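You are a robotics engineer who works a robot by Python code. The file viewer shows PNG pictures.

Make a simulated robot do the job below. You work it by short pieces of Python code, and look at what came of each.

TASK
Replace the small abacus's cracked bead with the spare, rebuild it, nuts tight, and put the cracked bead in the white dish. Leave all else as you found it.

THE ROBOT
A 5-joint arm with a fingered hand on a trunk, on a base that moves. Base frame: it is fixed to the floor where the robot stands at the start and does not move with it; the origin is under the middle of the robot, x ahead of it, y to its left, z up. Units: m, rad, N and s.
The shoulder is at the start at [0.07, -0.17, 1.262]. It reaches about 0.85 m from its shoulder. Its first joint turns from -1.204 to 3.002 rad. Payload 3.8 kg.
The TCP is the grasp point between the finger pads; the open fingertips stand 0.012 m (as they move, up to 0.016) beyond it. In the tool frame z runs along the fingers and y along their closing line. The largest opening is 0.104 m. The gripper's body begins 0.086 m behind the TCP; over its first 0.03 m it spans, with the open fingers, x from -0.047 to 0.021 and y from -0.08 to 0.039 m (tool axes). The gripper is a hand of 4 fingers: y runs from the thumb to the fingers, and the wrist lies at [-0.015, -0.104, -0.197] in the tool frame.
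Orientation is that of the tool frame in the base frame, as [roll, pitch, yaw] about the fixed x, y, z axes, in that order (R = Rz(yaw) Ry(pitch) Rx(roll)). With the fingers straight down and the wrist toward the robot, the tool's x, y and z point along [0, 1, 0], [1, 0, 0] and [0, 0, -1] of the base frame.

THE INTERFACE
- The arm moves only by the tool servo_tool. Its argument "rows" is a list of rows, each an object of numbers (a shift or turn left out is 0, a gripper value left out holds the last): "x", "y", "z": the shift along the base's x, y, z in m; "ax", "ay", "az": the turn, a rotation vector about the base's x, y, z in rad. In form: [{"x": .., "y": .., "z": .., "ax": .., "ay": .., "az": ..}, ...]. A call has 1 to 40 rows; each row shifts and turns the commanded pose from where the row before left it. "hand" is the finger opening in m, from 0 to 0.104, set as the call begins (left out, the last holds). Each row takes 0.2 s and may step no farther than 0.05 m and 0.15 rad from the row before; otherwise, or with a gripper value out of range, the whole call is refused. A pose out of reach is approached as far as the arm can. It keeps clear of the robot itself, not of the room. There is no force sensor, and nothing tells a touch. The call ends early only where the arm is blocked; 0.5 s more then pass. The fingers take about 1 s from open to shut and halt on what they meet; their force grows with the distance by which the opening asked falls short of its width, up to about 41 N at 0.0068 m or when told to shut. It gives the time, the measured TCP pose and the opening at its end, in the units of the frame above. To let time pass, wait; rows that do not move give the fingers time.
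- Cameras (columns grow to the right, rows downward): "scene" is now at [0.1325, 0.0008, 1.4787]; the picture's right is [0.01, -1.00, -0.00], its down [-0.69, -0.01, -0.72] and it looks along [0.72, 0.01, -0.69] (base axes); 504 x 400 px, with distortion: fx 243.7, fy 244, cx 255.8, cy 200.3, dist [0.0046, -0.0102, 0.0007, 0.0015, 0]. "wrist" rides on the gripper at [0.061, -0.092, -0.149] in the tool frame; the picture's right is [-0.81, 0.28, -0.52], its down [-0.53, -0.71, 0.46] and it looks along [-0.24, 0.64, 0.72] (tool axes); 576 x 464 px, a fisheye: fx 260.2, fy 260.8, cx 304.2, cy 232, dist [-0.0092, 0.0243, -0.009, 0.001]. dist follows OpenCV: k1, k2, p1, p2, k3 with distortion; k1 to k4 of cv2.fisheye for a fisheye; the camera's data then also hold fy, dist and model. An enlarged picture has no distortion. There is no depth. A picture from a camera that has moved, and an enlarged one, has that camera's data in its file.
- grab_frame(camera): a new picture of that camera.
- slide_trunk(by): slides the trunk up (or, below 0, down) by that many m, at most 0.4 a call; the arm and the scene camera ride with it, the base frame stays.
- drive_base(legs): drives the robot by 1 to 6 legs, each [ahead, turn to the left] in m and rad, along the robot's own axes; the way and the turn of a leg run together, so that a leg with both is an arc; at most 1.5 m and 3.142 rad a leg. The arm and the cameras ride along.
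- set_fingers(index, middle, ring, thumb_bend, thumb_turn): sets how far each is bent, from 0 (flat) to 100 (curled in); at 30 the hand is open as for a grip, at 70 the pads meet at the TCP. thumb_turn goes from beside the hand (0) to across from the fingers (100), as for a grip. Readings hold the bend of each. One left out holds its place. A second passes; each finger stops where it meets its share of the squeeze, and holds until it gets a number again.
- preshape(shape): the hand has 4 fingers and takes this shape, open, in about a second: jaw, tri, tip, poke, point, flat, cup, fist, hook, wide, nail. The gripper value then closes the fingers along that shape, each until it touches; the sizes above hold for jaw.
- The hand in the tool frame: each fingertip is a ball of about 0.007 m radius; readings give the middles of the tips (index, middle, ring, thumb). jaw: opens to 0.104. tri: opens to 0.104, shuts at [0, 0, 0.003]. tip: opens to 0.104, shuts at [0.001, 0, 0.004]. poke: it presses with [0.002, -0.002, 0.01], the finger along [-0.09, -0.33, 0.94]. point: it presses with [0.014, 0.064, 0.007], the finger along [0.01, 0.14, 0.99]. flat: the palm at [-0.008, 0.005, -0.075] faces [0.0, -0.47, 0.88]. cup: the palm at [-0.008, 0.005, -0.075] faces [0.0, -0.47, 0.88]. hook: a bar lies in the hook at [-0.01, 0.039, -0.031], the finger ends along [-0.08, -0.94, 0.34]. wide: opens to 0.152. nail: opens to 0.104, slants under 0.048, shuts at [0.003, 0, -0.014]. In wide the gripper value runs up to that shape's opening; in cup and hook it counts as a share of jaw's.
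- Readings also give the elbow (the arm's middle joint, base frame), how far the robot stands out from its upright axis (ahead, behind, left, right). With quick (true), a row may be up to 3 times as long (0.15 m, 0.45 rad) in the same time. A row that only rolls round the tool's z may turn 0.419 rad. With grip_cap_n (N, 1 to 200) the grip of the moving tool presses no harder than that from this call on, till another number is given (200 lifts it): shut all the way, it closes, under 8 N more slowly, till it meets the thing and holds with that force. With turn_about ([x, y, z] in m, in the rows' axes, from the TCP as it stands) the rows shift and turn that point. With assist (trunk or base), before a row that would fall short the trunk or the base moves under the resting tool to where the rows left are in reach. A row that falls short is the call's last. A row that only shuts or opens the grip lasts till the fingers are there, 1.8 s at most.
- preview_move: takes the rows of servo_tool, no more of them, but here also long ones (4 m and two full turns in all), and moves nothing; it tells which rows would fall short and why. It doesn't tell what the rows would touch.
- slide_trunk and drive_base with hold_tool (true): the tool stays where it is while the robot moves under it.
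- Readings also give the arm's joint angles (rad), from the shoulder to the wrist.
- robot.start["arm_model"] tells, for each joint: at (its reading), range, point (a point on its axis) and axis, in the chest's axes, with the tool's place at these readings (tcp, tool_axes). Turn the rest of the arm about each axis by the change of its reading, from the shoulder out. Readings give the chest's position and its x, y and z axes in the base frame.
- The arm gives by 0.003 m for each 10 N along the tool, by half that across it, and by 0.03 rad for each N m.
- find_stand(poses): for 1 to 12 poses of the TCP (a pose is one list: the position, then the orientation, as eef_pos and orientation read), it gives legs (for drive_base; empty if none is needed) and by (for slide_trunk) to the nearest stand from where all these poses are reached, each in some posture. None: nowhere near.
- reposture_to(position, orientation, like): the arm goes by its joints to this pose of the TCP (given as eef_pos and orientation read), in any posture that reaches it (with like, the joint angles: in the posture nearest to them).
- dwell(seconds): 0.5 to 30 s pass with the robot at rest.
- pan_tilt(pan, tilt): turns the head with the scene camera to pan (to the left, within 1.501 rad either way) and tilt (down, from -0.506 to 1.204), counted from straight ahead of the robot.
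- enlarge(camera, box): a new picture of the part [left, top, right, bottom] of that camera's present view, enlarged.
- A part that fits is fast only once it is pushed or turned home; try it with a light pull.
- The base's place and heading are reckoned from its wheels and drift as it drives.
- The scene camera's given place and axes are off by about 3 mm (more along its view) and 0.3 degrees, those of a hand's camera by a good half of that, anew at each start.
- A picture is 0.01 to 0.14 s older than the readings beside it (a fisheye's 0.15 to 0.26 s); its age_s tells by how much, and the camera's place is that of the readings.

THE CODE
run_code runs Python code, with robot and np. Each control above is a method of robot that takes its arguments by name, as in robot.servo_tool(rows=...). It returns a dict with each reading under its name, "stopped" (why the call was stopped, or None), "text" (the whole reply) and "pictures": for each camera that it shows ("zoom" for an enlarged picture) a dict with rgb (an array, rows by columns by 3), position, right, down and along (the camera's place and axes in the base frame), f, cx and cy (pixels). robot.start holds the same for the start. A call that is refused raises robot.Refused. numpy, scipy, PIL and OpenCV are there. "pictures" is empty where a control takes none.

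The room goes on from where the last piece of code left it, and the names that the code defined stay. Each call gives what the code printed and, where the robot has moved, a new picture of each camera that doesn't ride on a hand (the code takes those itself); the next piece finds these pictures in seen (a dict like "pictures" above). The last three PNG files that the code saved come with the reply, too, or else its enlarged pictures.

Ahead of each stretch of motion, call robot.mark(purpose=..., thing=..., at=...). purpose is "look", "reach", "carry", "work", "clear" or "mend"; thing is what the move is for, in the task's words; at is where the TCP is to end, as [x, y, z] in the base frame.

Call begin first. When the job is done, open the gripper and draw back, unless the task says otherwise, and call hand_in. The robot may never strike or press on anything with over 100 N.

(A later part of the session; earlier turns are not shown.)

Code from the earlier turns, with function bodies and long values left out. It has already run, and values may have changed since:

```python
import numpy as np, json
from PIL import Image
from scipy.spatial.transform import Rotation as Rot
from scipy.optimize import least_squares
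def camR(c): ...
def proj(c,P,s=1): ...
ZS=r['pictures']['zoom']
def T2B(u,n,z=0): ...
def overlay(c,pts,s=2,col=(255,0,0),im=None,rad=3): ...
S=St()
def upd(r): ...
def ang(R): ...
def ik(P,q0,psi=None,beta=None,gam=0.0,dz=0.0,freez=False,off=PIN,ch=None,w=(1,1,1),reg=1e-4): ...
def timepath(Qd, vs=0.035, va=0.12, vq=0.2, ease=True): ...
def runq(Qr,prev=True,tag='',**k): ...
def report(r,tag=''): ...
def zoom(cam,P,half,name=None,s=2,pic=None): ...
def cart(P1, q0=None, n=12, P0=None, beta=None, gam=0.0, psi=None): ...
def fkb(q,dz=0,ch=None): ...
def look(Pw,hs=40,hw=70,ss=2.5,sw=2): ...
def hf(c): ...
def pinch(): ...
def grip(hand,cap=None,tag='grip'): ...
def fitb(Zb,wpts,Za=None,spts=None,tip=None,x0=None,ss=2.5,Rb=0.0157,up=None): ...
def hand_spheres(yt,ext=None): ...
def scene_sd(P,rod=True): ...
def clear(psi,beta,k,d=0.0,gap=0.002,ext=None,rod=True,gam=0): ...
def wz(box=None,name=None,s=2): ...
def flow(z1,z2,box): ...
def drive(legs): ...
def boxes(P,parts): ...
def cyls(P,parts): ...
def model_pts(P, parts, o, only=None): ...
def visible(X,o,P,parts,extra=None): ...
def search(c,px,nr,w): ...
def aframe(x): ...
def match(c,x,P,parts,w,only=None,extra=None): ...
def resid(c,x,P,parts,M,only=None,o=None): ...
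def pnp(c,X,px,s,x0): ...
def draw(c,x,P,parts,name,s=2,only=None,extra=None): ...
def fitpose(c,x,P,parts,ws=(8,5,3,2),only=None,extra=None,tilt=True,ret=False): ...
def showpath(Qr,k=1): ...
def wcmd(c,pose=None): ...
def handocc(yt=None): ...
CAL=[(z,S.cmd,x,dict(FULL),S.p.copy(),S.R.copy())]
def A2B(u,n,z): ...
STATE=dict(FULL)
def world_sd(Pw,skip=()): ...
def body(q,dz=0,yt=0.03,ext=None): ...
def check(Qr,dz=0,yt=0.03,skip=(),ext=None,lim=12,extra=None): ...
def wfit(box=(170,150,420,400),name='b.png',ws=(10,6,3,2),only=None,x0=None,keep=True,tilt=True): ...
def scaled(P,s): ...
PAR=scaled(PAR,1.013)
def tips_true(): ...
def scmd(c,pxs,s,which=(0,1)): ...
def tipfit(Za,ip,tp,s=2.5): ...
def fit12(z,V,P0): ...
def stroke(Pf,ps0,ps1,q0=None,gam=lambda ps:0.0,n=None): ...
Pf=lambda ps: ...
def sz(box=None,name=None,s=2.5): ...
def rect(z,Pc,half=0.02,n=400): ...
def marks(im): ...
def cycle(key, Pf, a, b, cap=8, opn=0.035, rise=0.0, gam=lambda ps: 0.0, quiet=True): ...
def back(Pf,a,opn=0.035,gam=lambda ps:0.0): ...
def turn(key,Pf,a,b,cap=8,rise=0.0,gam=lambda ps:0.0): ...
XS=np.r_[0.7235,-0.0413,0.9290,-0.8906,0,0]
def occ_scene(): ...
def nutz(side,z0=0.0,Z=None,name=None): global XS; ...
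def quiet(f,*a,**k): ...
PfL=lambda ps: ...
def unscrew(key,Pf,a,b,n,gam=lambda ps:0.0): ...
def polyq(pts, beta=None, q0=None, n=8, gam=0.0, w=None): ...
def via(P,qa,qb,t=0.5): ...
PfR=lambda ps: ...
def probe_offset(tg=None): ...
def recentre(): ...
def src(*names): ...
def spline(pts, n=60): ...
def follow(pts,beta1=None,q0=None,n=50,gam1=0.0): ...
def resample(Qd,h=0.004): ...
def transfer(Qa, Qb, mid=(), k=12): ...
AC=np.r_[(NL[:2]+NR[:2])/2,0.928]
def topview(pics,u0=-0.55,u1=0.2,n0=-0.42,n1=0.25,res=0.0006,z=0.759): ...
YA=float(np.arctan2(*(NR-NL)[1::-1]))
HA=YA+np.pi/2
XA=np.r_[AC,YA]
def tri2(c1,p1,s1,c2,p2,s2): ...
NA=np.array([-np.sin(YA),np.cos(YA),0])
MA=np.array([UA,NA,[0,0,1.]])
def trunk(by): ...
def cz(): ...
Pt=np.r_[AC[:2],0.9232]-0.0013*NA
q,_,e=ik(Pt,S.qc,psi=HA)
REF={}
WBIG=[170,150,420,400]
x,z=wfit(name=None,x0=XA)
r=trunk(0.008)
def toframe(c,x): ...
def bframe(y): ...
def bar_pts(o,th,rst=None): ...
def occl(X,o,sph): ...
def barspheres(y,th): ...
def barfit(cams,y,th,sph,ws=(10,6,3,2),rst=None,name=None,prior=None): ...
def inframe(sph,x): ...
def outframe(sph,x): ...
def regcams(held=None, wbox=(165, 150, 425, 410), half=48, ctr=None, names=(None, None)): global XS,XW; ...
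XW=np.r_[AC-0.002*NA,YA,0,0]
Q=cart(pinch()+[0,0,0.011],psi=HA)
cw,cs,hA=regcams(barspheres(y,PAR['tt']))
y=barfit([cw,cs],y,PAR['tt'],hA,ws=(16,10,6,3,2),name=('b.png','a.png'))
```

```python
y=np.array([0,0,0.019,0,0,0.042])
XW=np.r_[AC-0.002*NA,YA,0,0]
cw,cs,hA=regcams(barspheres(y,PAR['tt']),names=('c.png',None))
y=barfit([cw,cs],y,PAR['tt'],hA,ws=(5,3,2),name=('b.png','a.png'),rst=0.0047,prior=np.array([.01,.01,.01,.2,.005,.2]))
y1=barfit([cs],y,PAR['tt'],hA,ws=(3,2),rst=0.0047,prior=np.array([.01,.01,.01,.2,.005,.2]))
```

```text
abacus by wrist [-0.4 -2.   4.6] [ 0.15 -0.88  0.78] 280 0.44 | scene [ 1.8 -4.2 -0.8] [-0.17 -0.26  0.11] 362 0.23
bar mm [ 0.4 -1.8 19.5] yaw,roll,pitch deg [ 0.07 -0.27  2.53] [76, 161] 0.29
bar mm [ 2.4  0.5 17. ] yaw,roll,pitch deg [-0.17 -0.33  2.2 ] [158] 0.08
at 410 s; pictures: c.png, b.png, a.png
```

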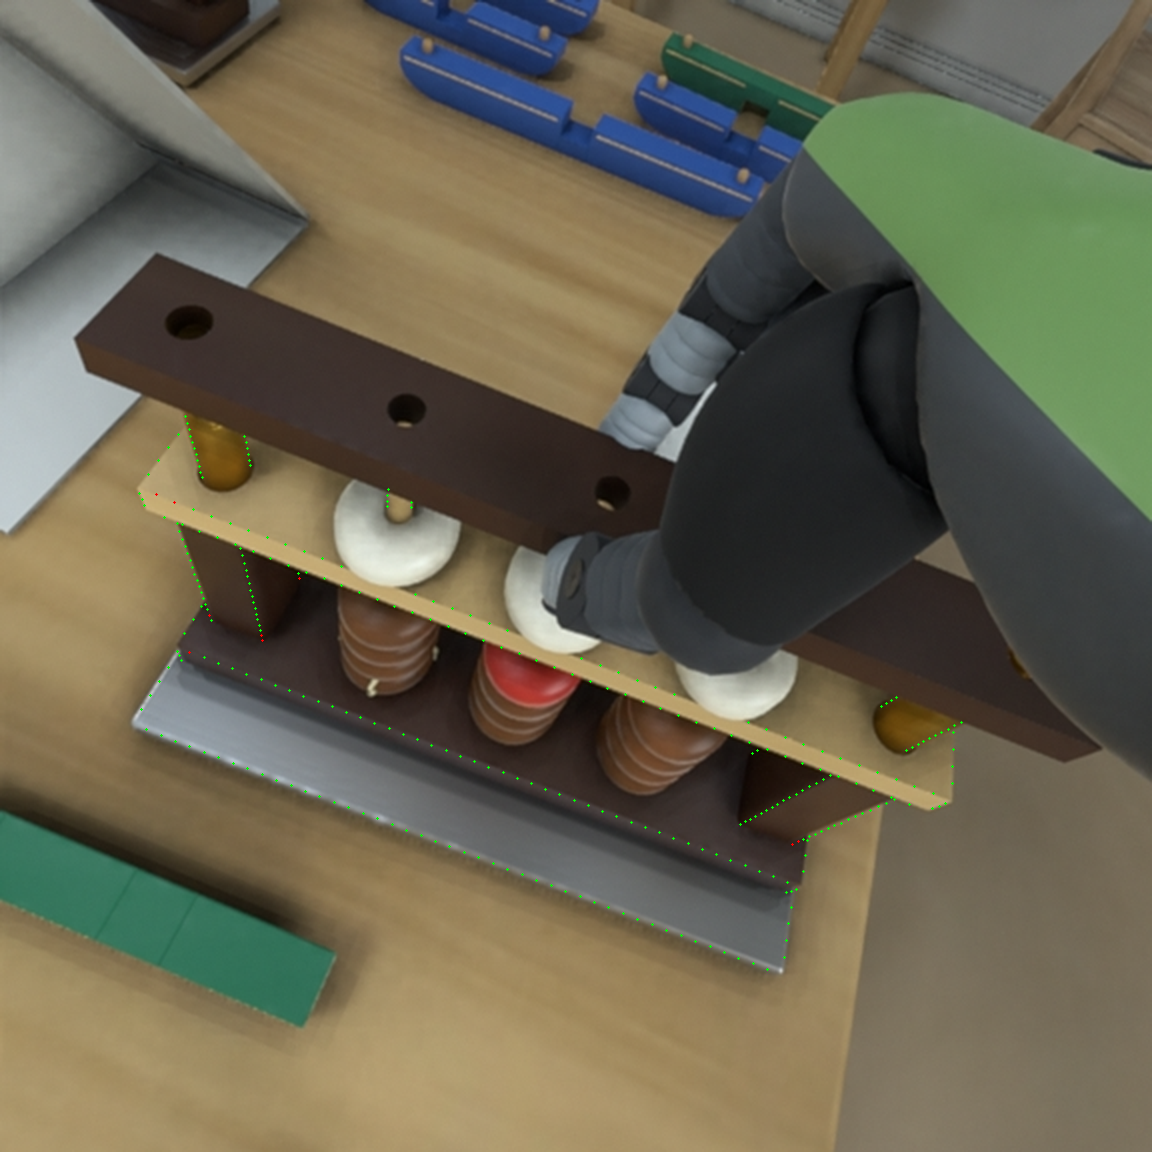

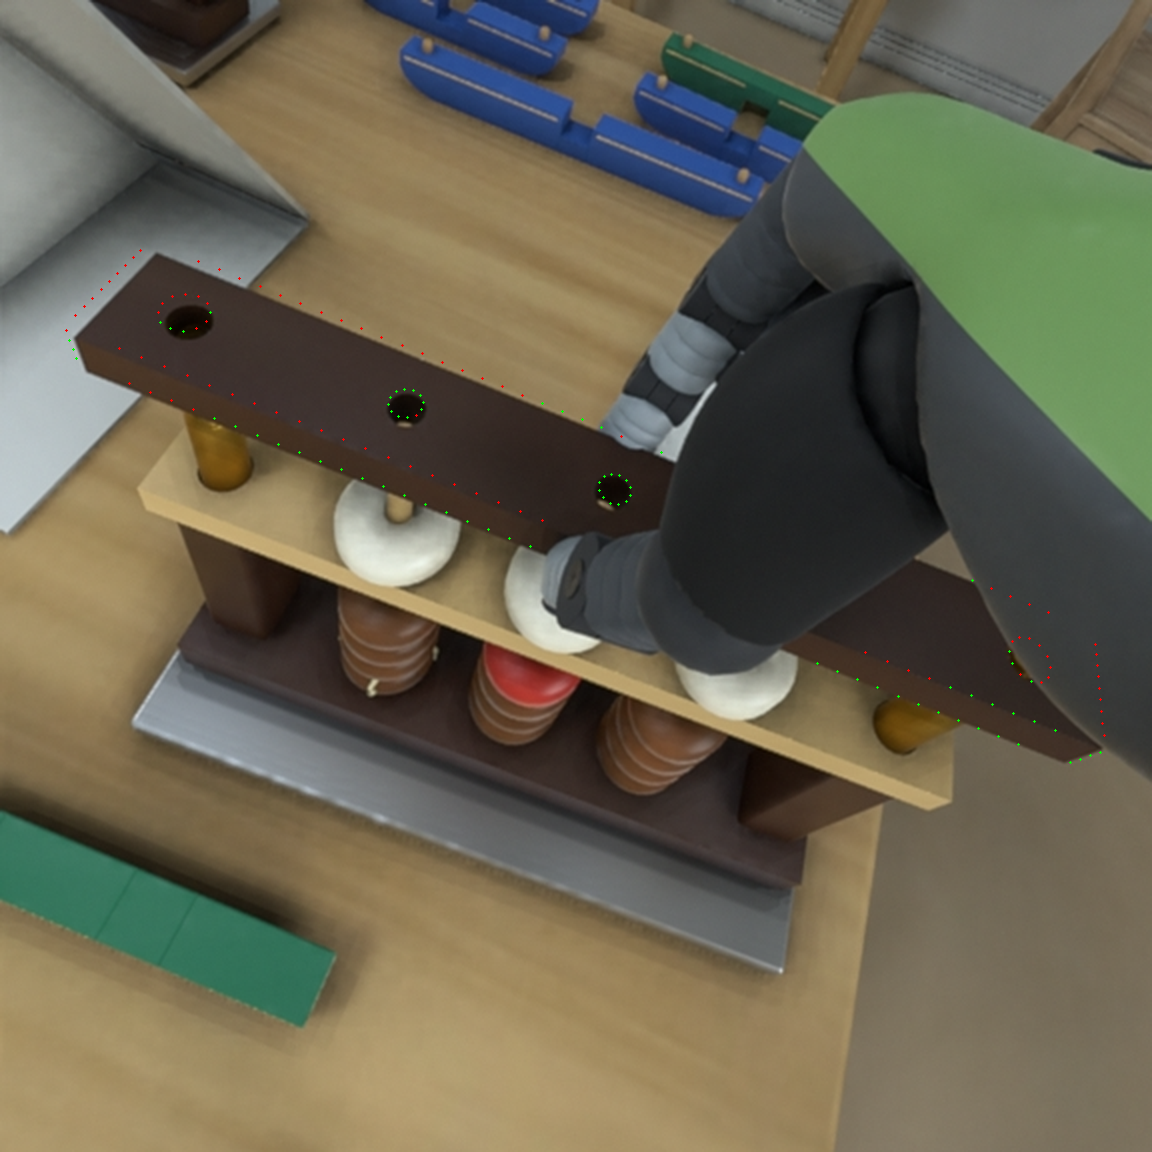

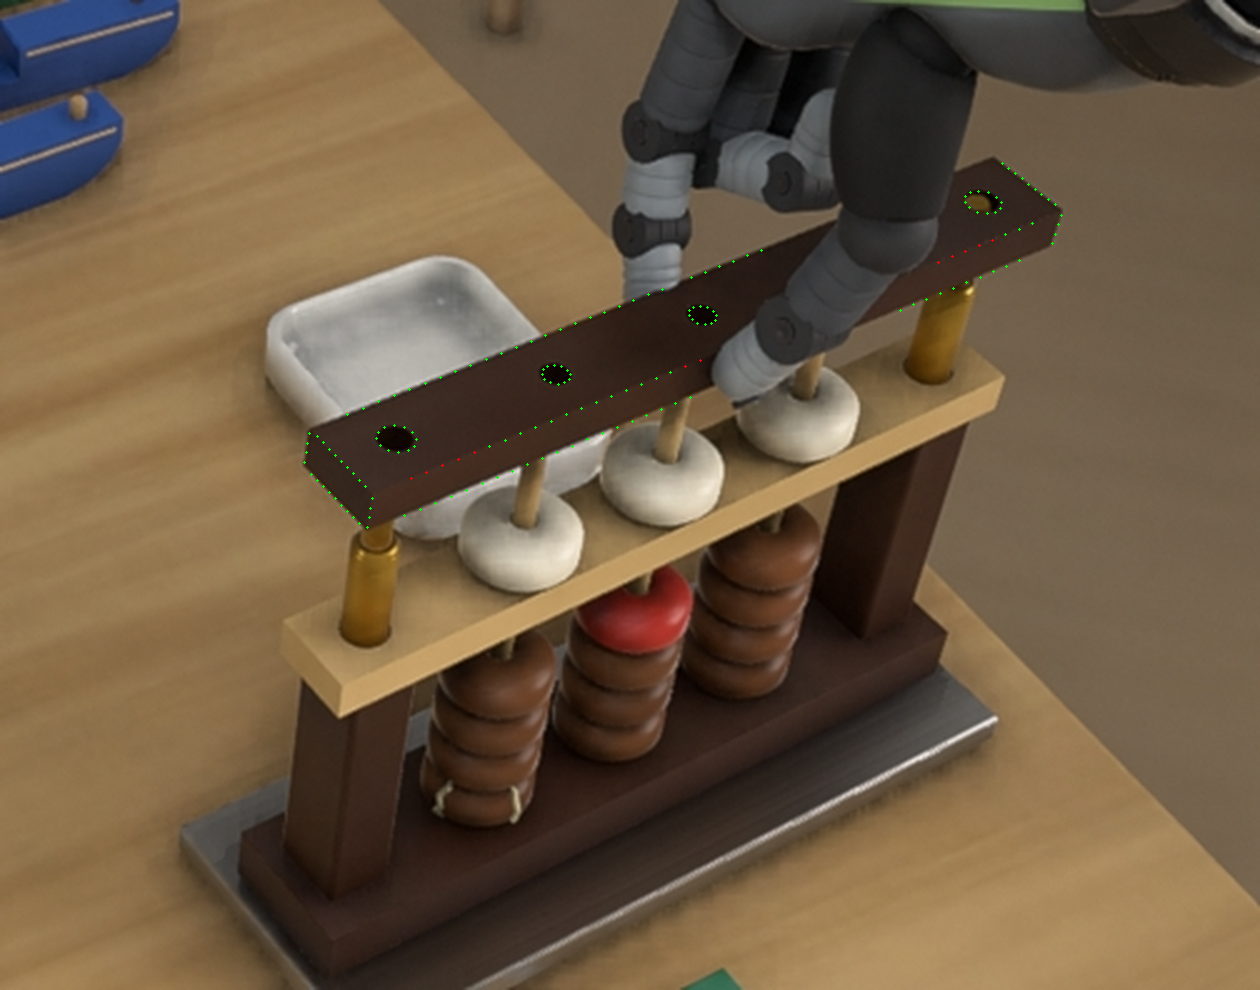

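```python
trunk(0.018)
Za,Zb=look(pinch()-[0,0,0.03],hs=48,hw=125)
```

```text
trunk t 410.8 stopped None err mm [ 2.  -0.1  0.4] deg [-0.21  0.08  0.07] q [-0.838  1.775  1.166  0.559  2.126] open 0.0191 chest [ 0.0004 -0.0003  1.2874]
at 411 s; pictures: scene, a.png, b.png
```

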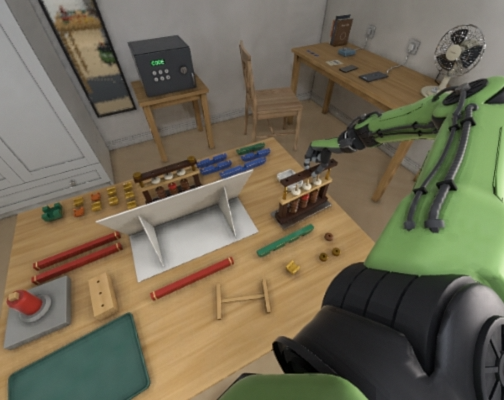

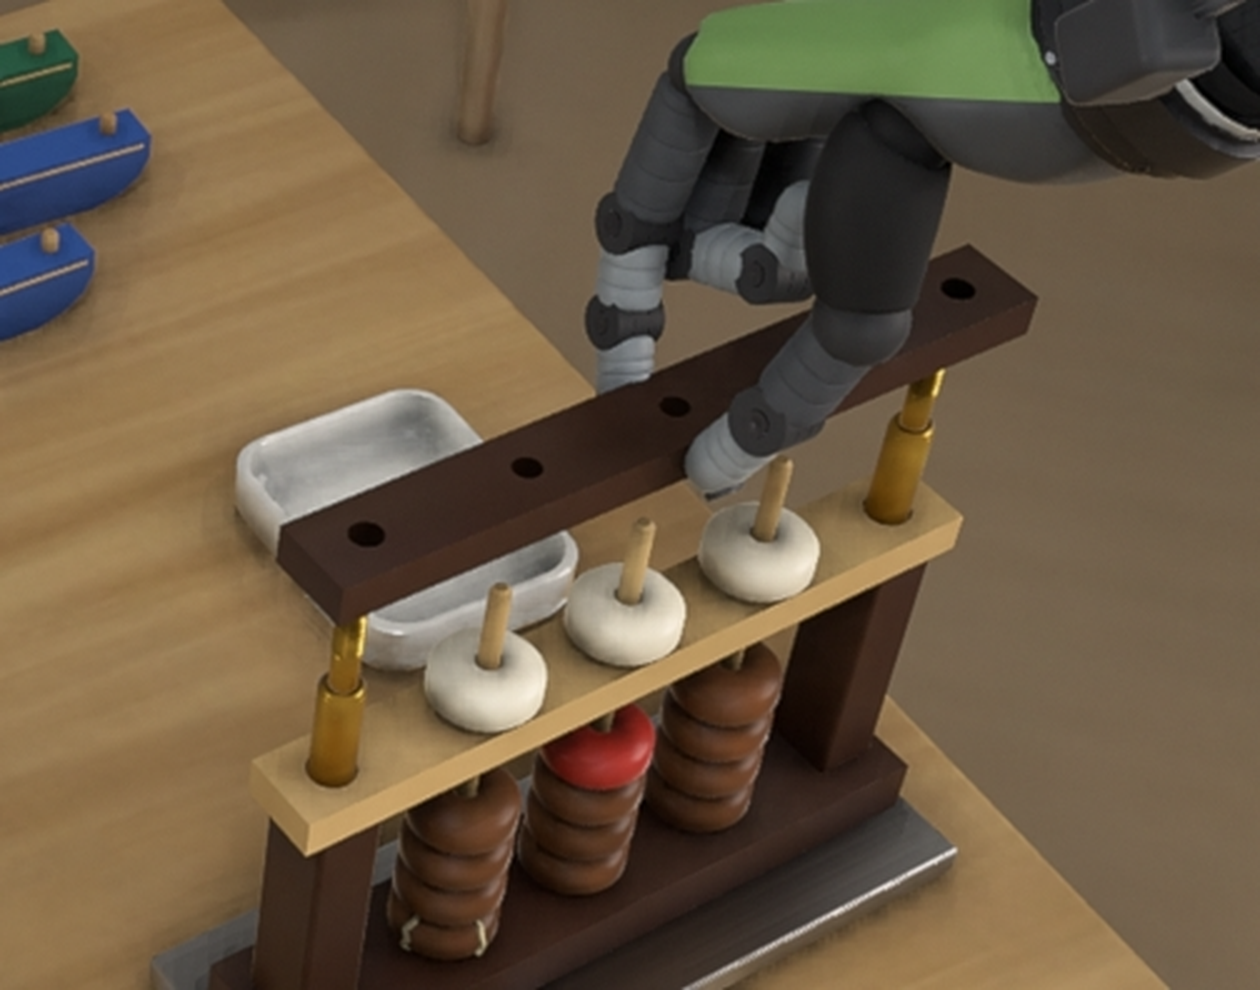

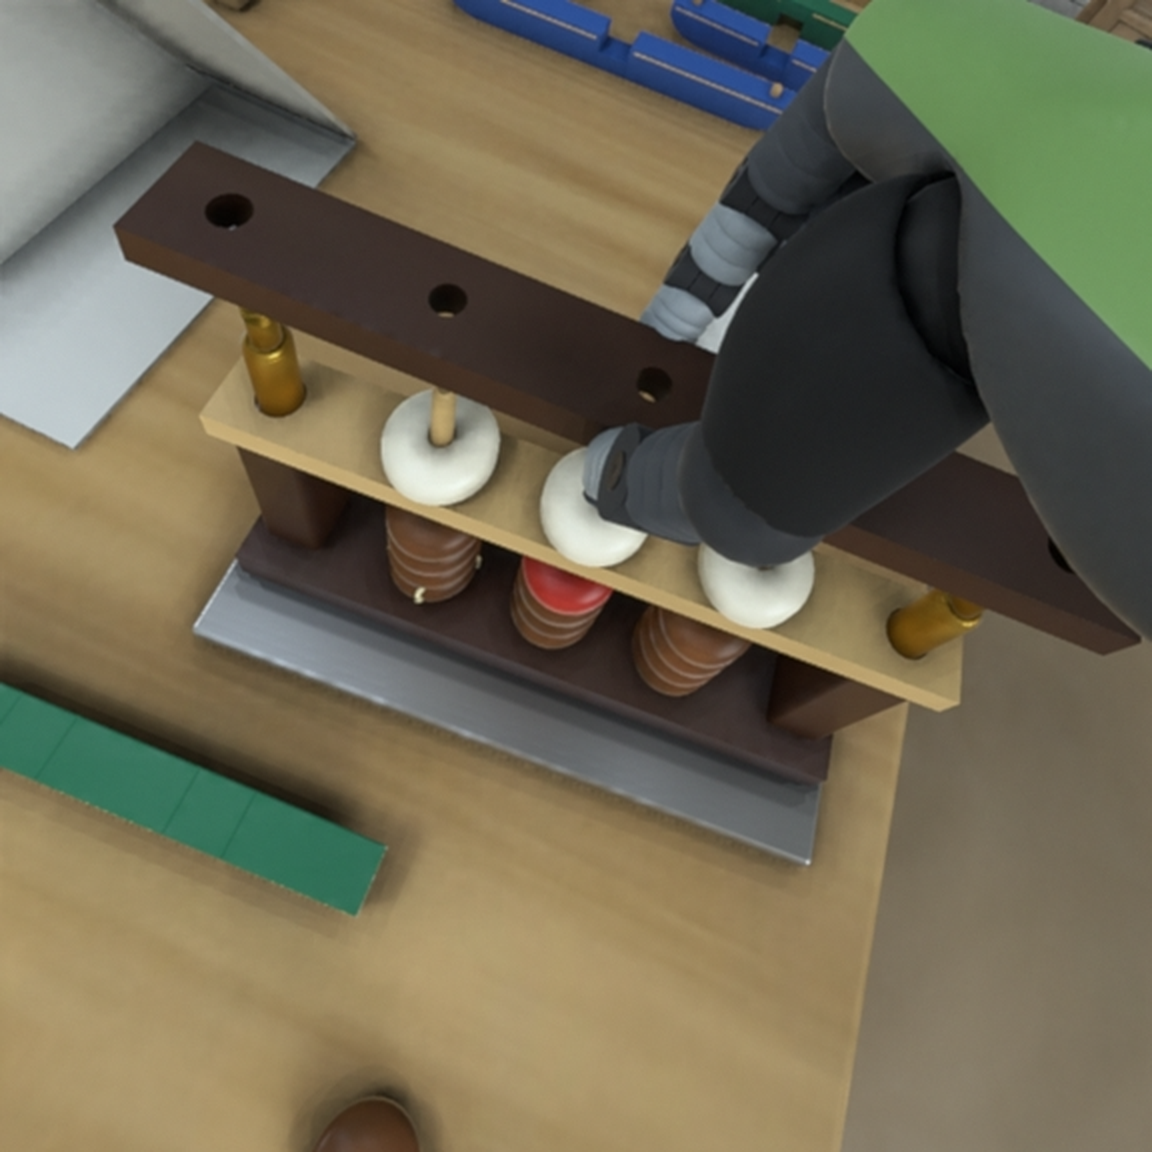

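```python
ONLY=('top','mid','studL','studR','postL','postR','plate','rod0','rod1','rod2')
def regcams(held=None,wbox=(165,150,425,410),half=48,ctr=None,names=(None,None),only=ONLY):
    global XS,XW,ZW,ZS
    Zw=wcmd(wz(list(wbox))); Zs=zoom('scene',A2B(0,0,-0.05) if ctr is None else ctr,half); ZW,ZS=Zw,Zs
    ho=handocc(); hA=inframe(ho,XW); hA2=hA.copy(); hA2[:,3]+=0.003
    ex=hA if held is None else np.r_[hA,held]; ex2=hA2 if held is None else np.r_[hA2,held]
    xw,n1,m1=fitpose(Zw,XW[:4],PAR,STATE,(8,5,3,2),only=only,extra=outframe(ex,XW),ret=True,tilt=False); xs,n2,m2=fitpose(Zs,XS[:4],PAR,STATE,(8,5,3,2),only=only,extra=outframe(ex2,XS),ret=True,tilt=False)
    XW,XS=np.r_[xw,0,0],np.r_[xs,0,0]
    print('abacus by wrist',(MA@(xw[:3]-AC)*1000).round(1),np.degrees(xw[3]-YA).round(2),n1,round(m1,2),'| scene',(MA@(xs[:3]-AC)*1000).round(1),np.degrees(xs[3]-YA).round(2),n2,round(m2,2))
    if names[0]: draw(Zw,xw,PAR,STATE,names[0],2,only=only,extra=outframe(ex,XW))
    if names[1]: draw(Zs,xs,PAR,STATE,names[1],2.5,only=only,extra=outframe(ex2,XS))
    CAL.append((Zw,S.cmd,XW.copy(),dict(STATE),S.p.copy(),S.R.copy()))
    return toframe(Zw,xw),toframe(Zs,xs),inframe(ho,xw)
y=np.array([0,0,0.036,0,0,0.04]); XW=np.r_[AC-0.0015*NA-[0,0,0.001],YA,0,0]
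cw,cs,hA=regcams(barspheres(y,PAR['tt']),names=('c.png',None))
PR=np.array([.01,.01,.01,.2,.01,.2])
y=barfit([cw,cs],y,PAR['tt'],hA,ws=(6,4,3,2),name=('b.png','a.png'),rst=0.0045,prior=PR)
y1=barfit([cs],y,PAR['tt'],hA,ws=(3,2),rst=0.0045,prior=PR); y2=barfit([cw],y,PAR['tt'],hA,ws=(6,3,2),rst=0.0045,prior=PR)
print((MA@(pinch()-XW[:3])*1000).round(1))
```

```text
abacus by wrist [-0.4 -1.9  2.6] 0.14 252 0.23 | scene [ 1.4 -4.8 -0.3] -0.21 335 0.24
bar mm [ 0.4 -1.2 37.7] yaw,roll,pitch deg [-0.31 -0.54  1.88] [121, 161] 0.27
bar mm [ 2.7  1.1 34.8] yaw,roll,pitch deg [-0.27 -0.78  1.46] [159] 0.08
bar mm [ 0.6 -1.  37. ] yaw,roll,pitch deg [-0.16 -0.56  2.66] [123] 0.06
[ 0.4  0.6 29.6]
at 411 s; pictures: c.png, b.png, a.png
```

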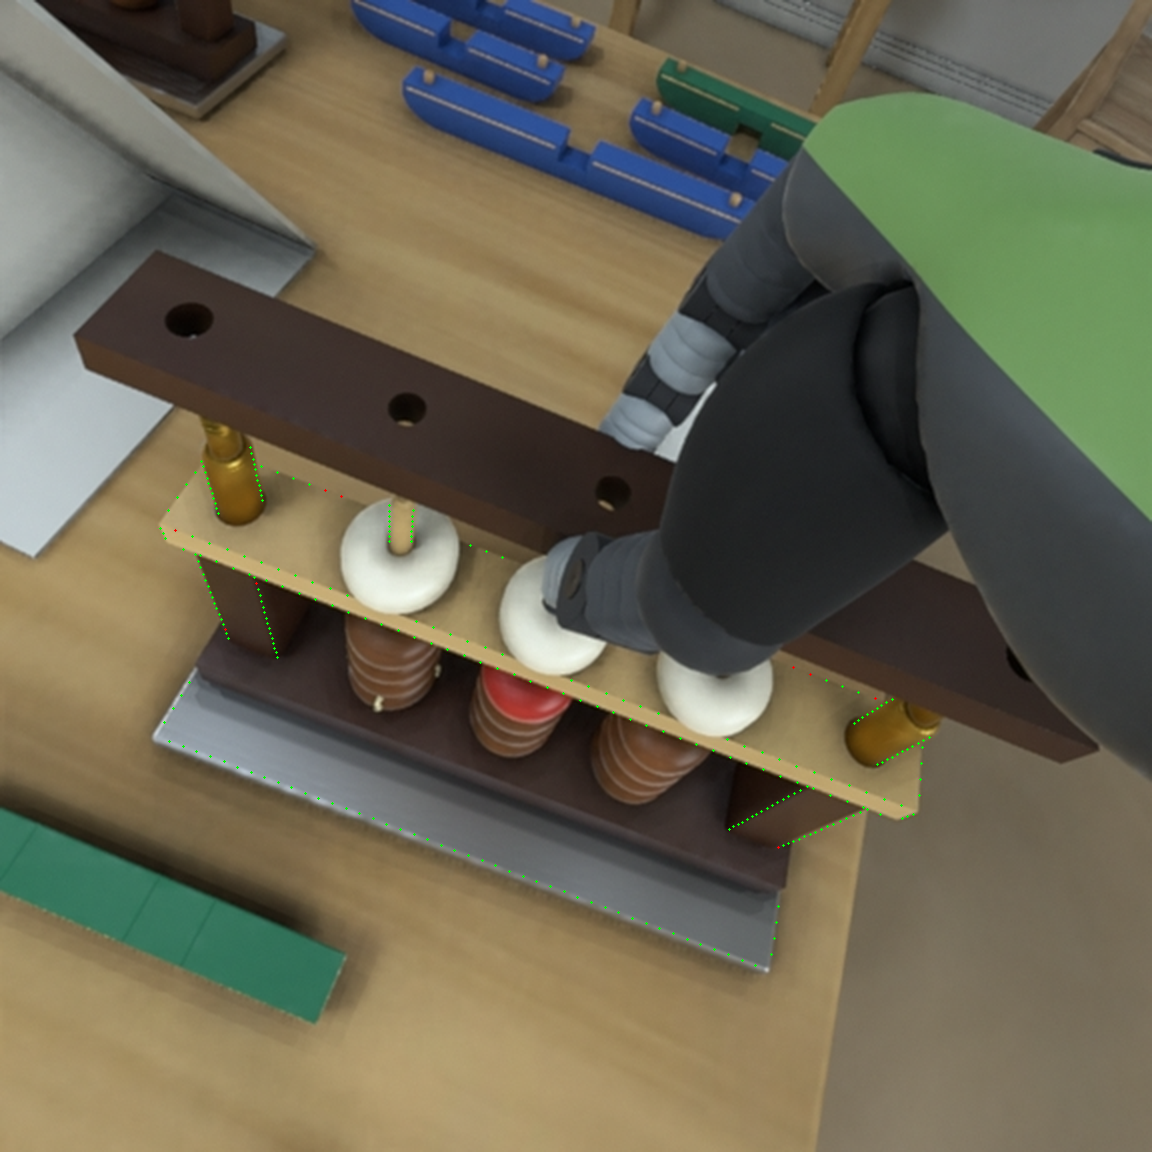

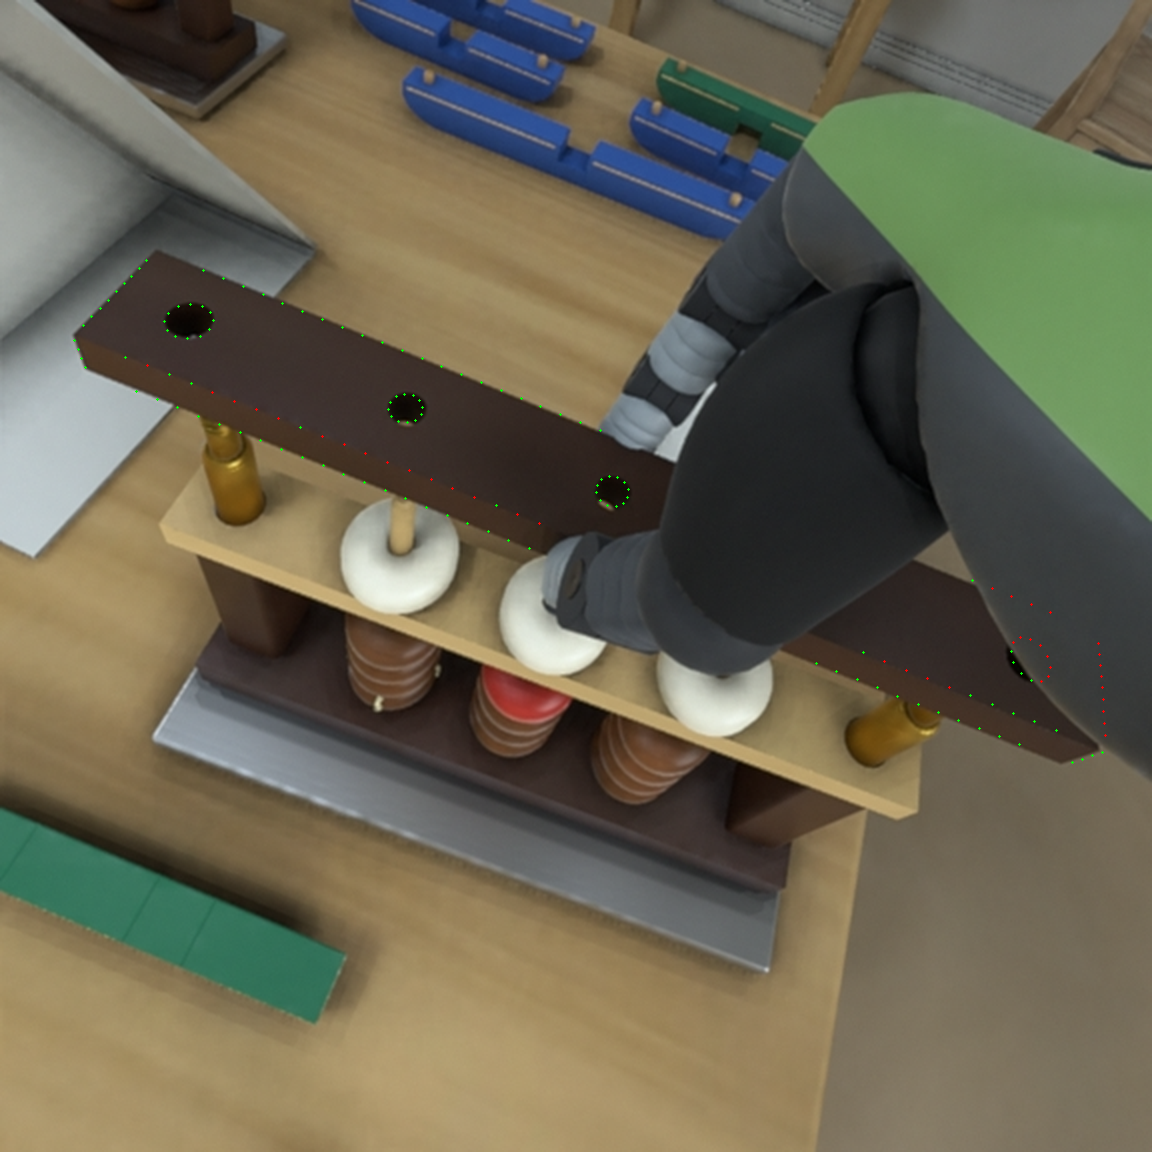

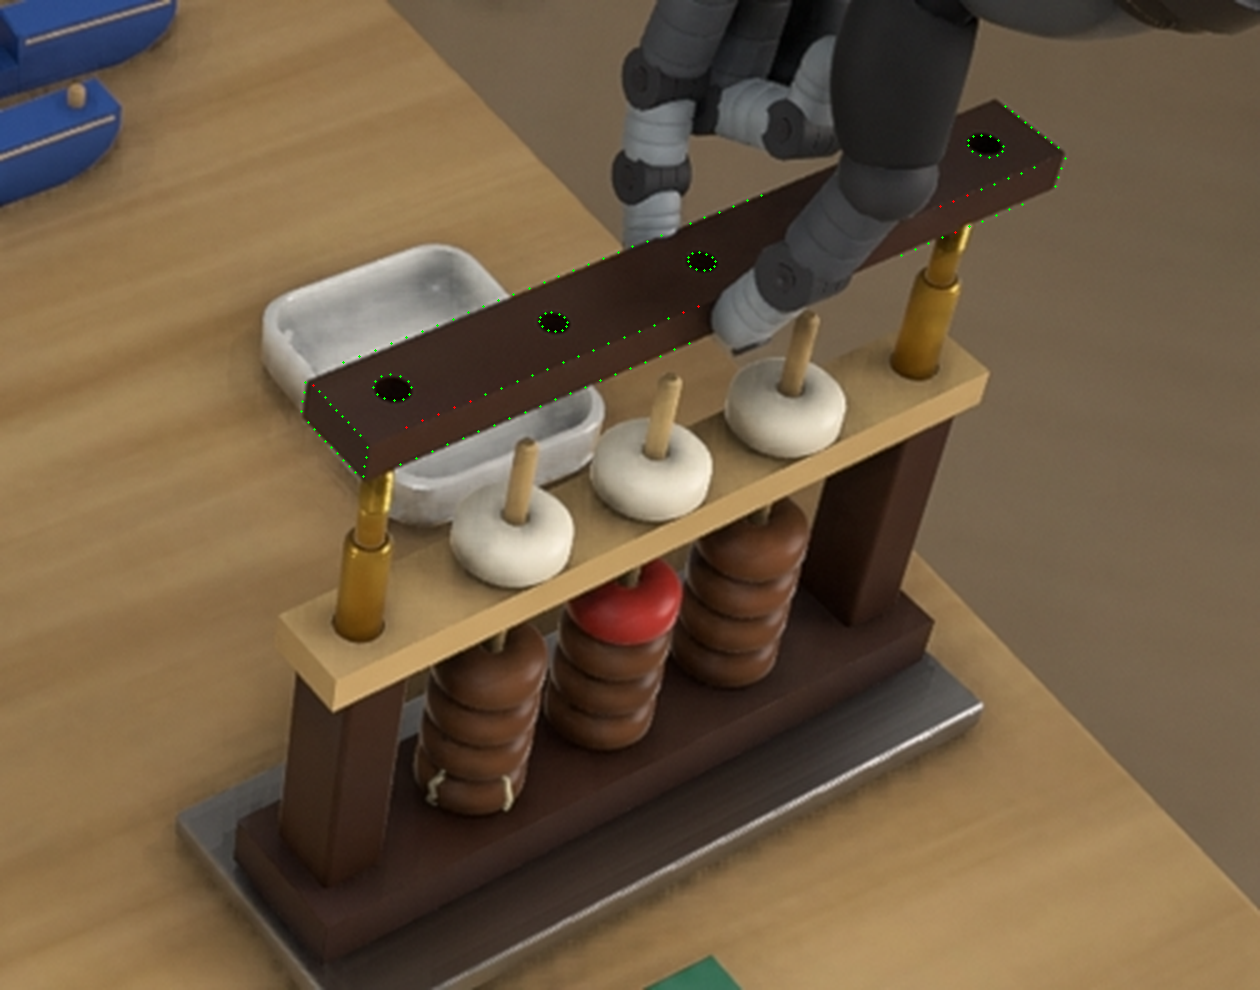

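```python
print(len(CAL))
for i in (-3,-2):
    Z,cmd,x,st,p_,R_=CAL[i]
    Sp=hand_spheres(0.027 if i==-3 else 0.0175); Sp=Sp[(Sp[:,4]!=6)&(Sp[:,4]!=5)]; ex=np.c_[cmd[0]+Sp[:,:3]@cmd[1].T,Sp[:,3]]
    for only in (ONLY,('top','hole'),('mid','studL','studR','postL','postR'),('plate','postL','postR')):
        xx,n_,md=fitpose(Z,XW[:4]*0.5+0.5*x[:4],PAR,st,(8,5,3,2),only=only,extra=ex,ret=True,tilt=False)
        print(i,only[:2],(MA@(xx[:3]-AC)*1000).round(1),np.degrees(xx[3]-YA).round(2),n_,round(md,2))
    print((p_-cmd[0]).round(4))
a,b=CAL[-3][0]['rgb'],CAL[-2][0]['rgb']
im=np.dstack([a.mean(2),b.mean(2),b.mean(2)]).astype(np.uint8); Image.fromarray(im).resize((1152,1152),Image.LANCZOS).save('d.png')
```

```text
5
-3 ('top', 'mid') [-0.1 -2.4 -0.4] 0.23 294 0.5
-3 ('top', 'hole') [-0.2 -2.5 -0.5] 0.25 104 0.06
-3 ('mid', 'studL') [ 0.  -2.  -0.5] 0.2 137 0.25
-3 ('plate', 'postL') [ 0.2 -2.  -9.3] 0.23 104 0.21
[0.0009 0.0001 0.0004]
-2 ('top', 'mid') [-0.7 -2.5  2.3] 0.23 299 0.5
-2 ('top', 'hole') [-0.5 -2.7  2.5] 0.22 101 0.18
-2 ('mid', 'studL') [-0.7 -2.1  2. ] 0.25 144 0.2
-2 ('plate', 'postL') [-0.2 -2.  -8.7] 0.43 96 0.25
[ 0.0019  0.0004 -0.0004]
at 411 s; pictures: d.png
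```

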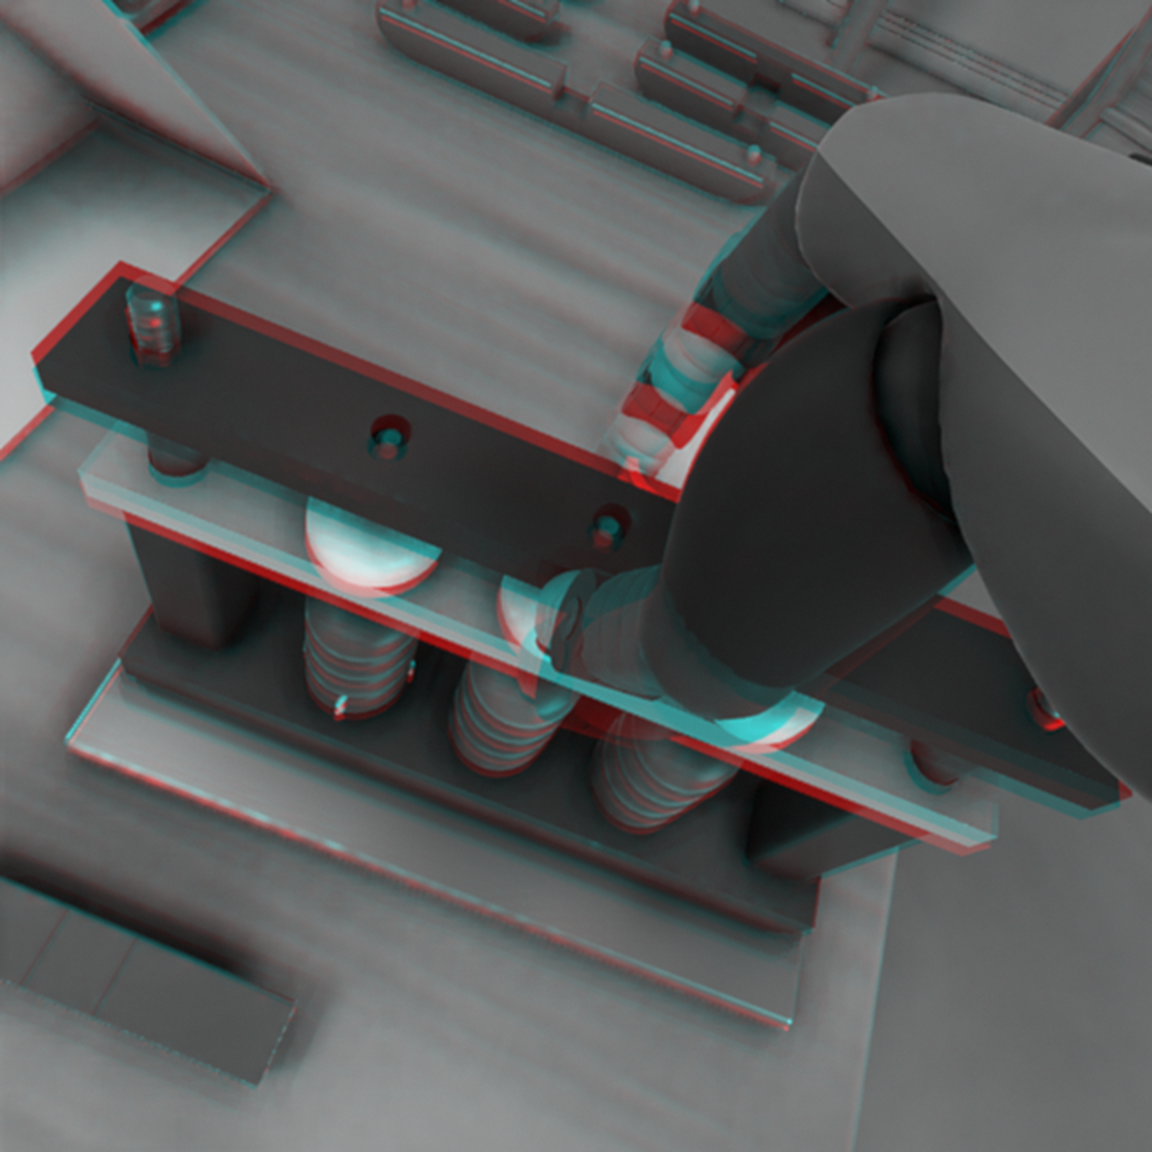

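```python
old=ZW['rgb'].copy()
def settle(): upd(robot.dwell(seconds=0.5))
settle()
cw,cs,hA=regcams(barspheres(y,PAR['tt']))
print(ZW.get('age_s'),ZS.get('age_s'))
y=barfit([cw,cs],y,PAR['tt'],hA,ws=(6,4,3,2),rst=0.0045,prior=PR)
y1=barfit([cs],y,PAR['tt'],hA,ws=(3,2),rst=0.0045,prior=PR); y2=barfit([cw],y,PAR['tt'],hA,ws=(6,3,2),rst=0.0045,prior=PR)
print((MA@(pinch()-XW[:3])*1000).round(1),(S.p-S.cmd[0]).round(4))
a,b=old,ZW['rgb']
im=np.dstack([a.mean(2),b.mean(2),b.mean(2)]).astype(np.uint8); Image.fromarray(im).resize((1152,1152),Image.LANCZOS).save('d.png')
Za,Zb=look(pinch(),hs=20,hw=45)
```

```text
abacus by wrist [-0.9 -2.4  2.9] 0.14 252 0.25 | scene [ 1.4 -5.  -0.2] -0.2 334 0.25
0.186 0.037
bar mm [ 1.3 -0.4 36.8] yaw,roll,pitch deg [-0.04 -1.28  2.36] [117, 163] 0.25
bar mm [ 2.4  0.9 35.4] yaw,roll,pitch deg [-0.26 -1.16  2.26] [161] 0.05
bar mm [ 1.1 -0.5 36.8] yaw,roll,pitch deg [-0.14 -1.09  1.95] [118] 0.12
[ 0.9  1.1 29.3] [ 0.0019 -0.      0.0007]
at 411 s; pictures: scene, d.png, a.png, b.png
```

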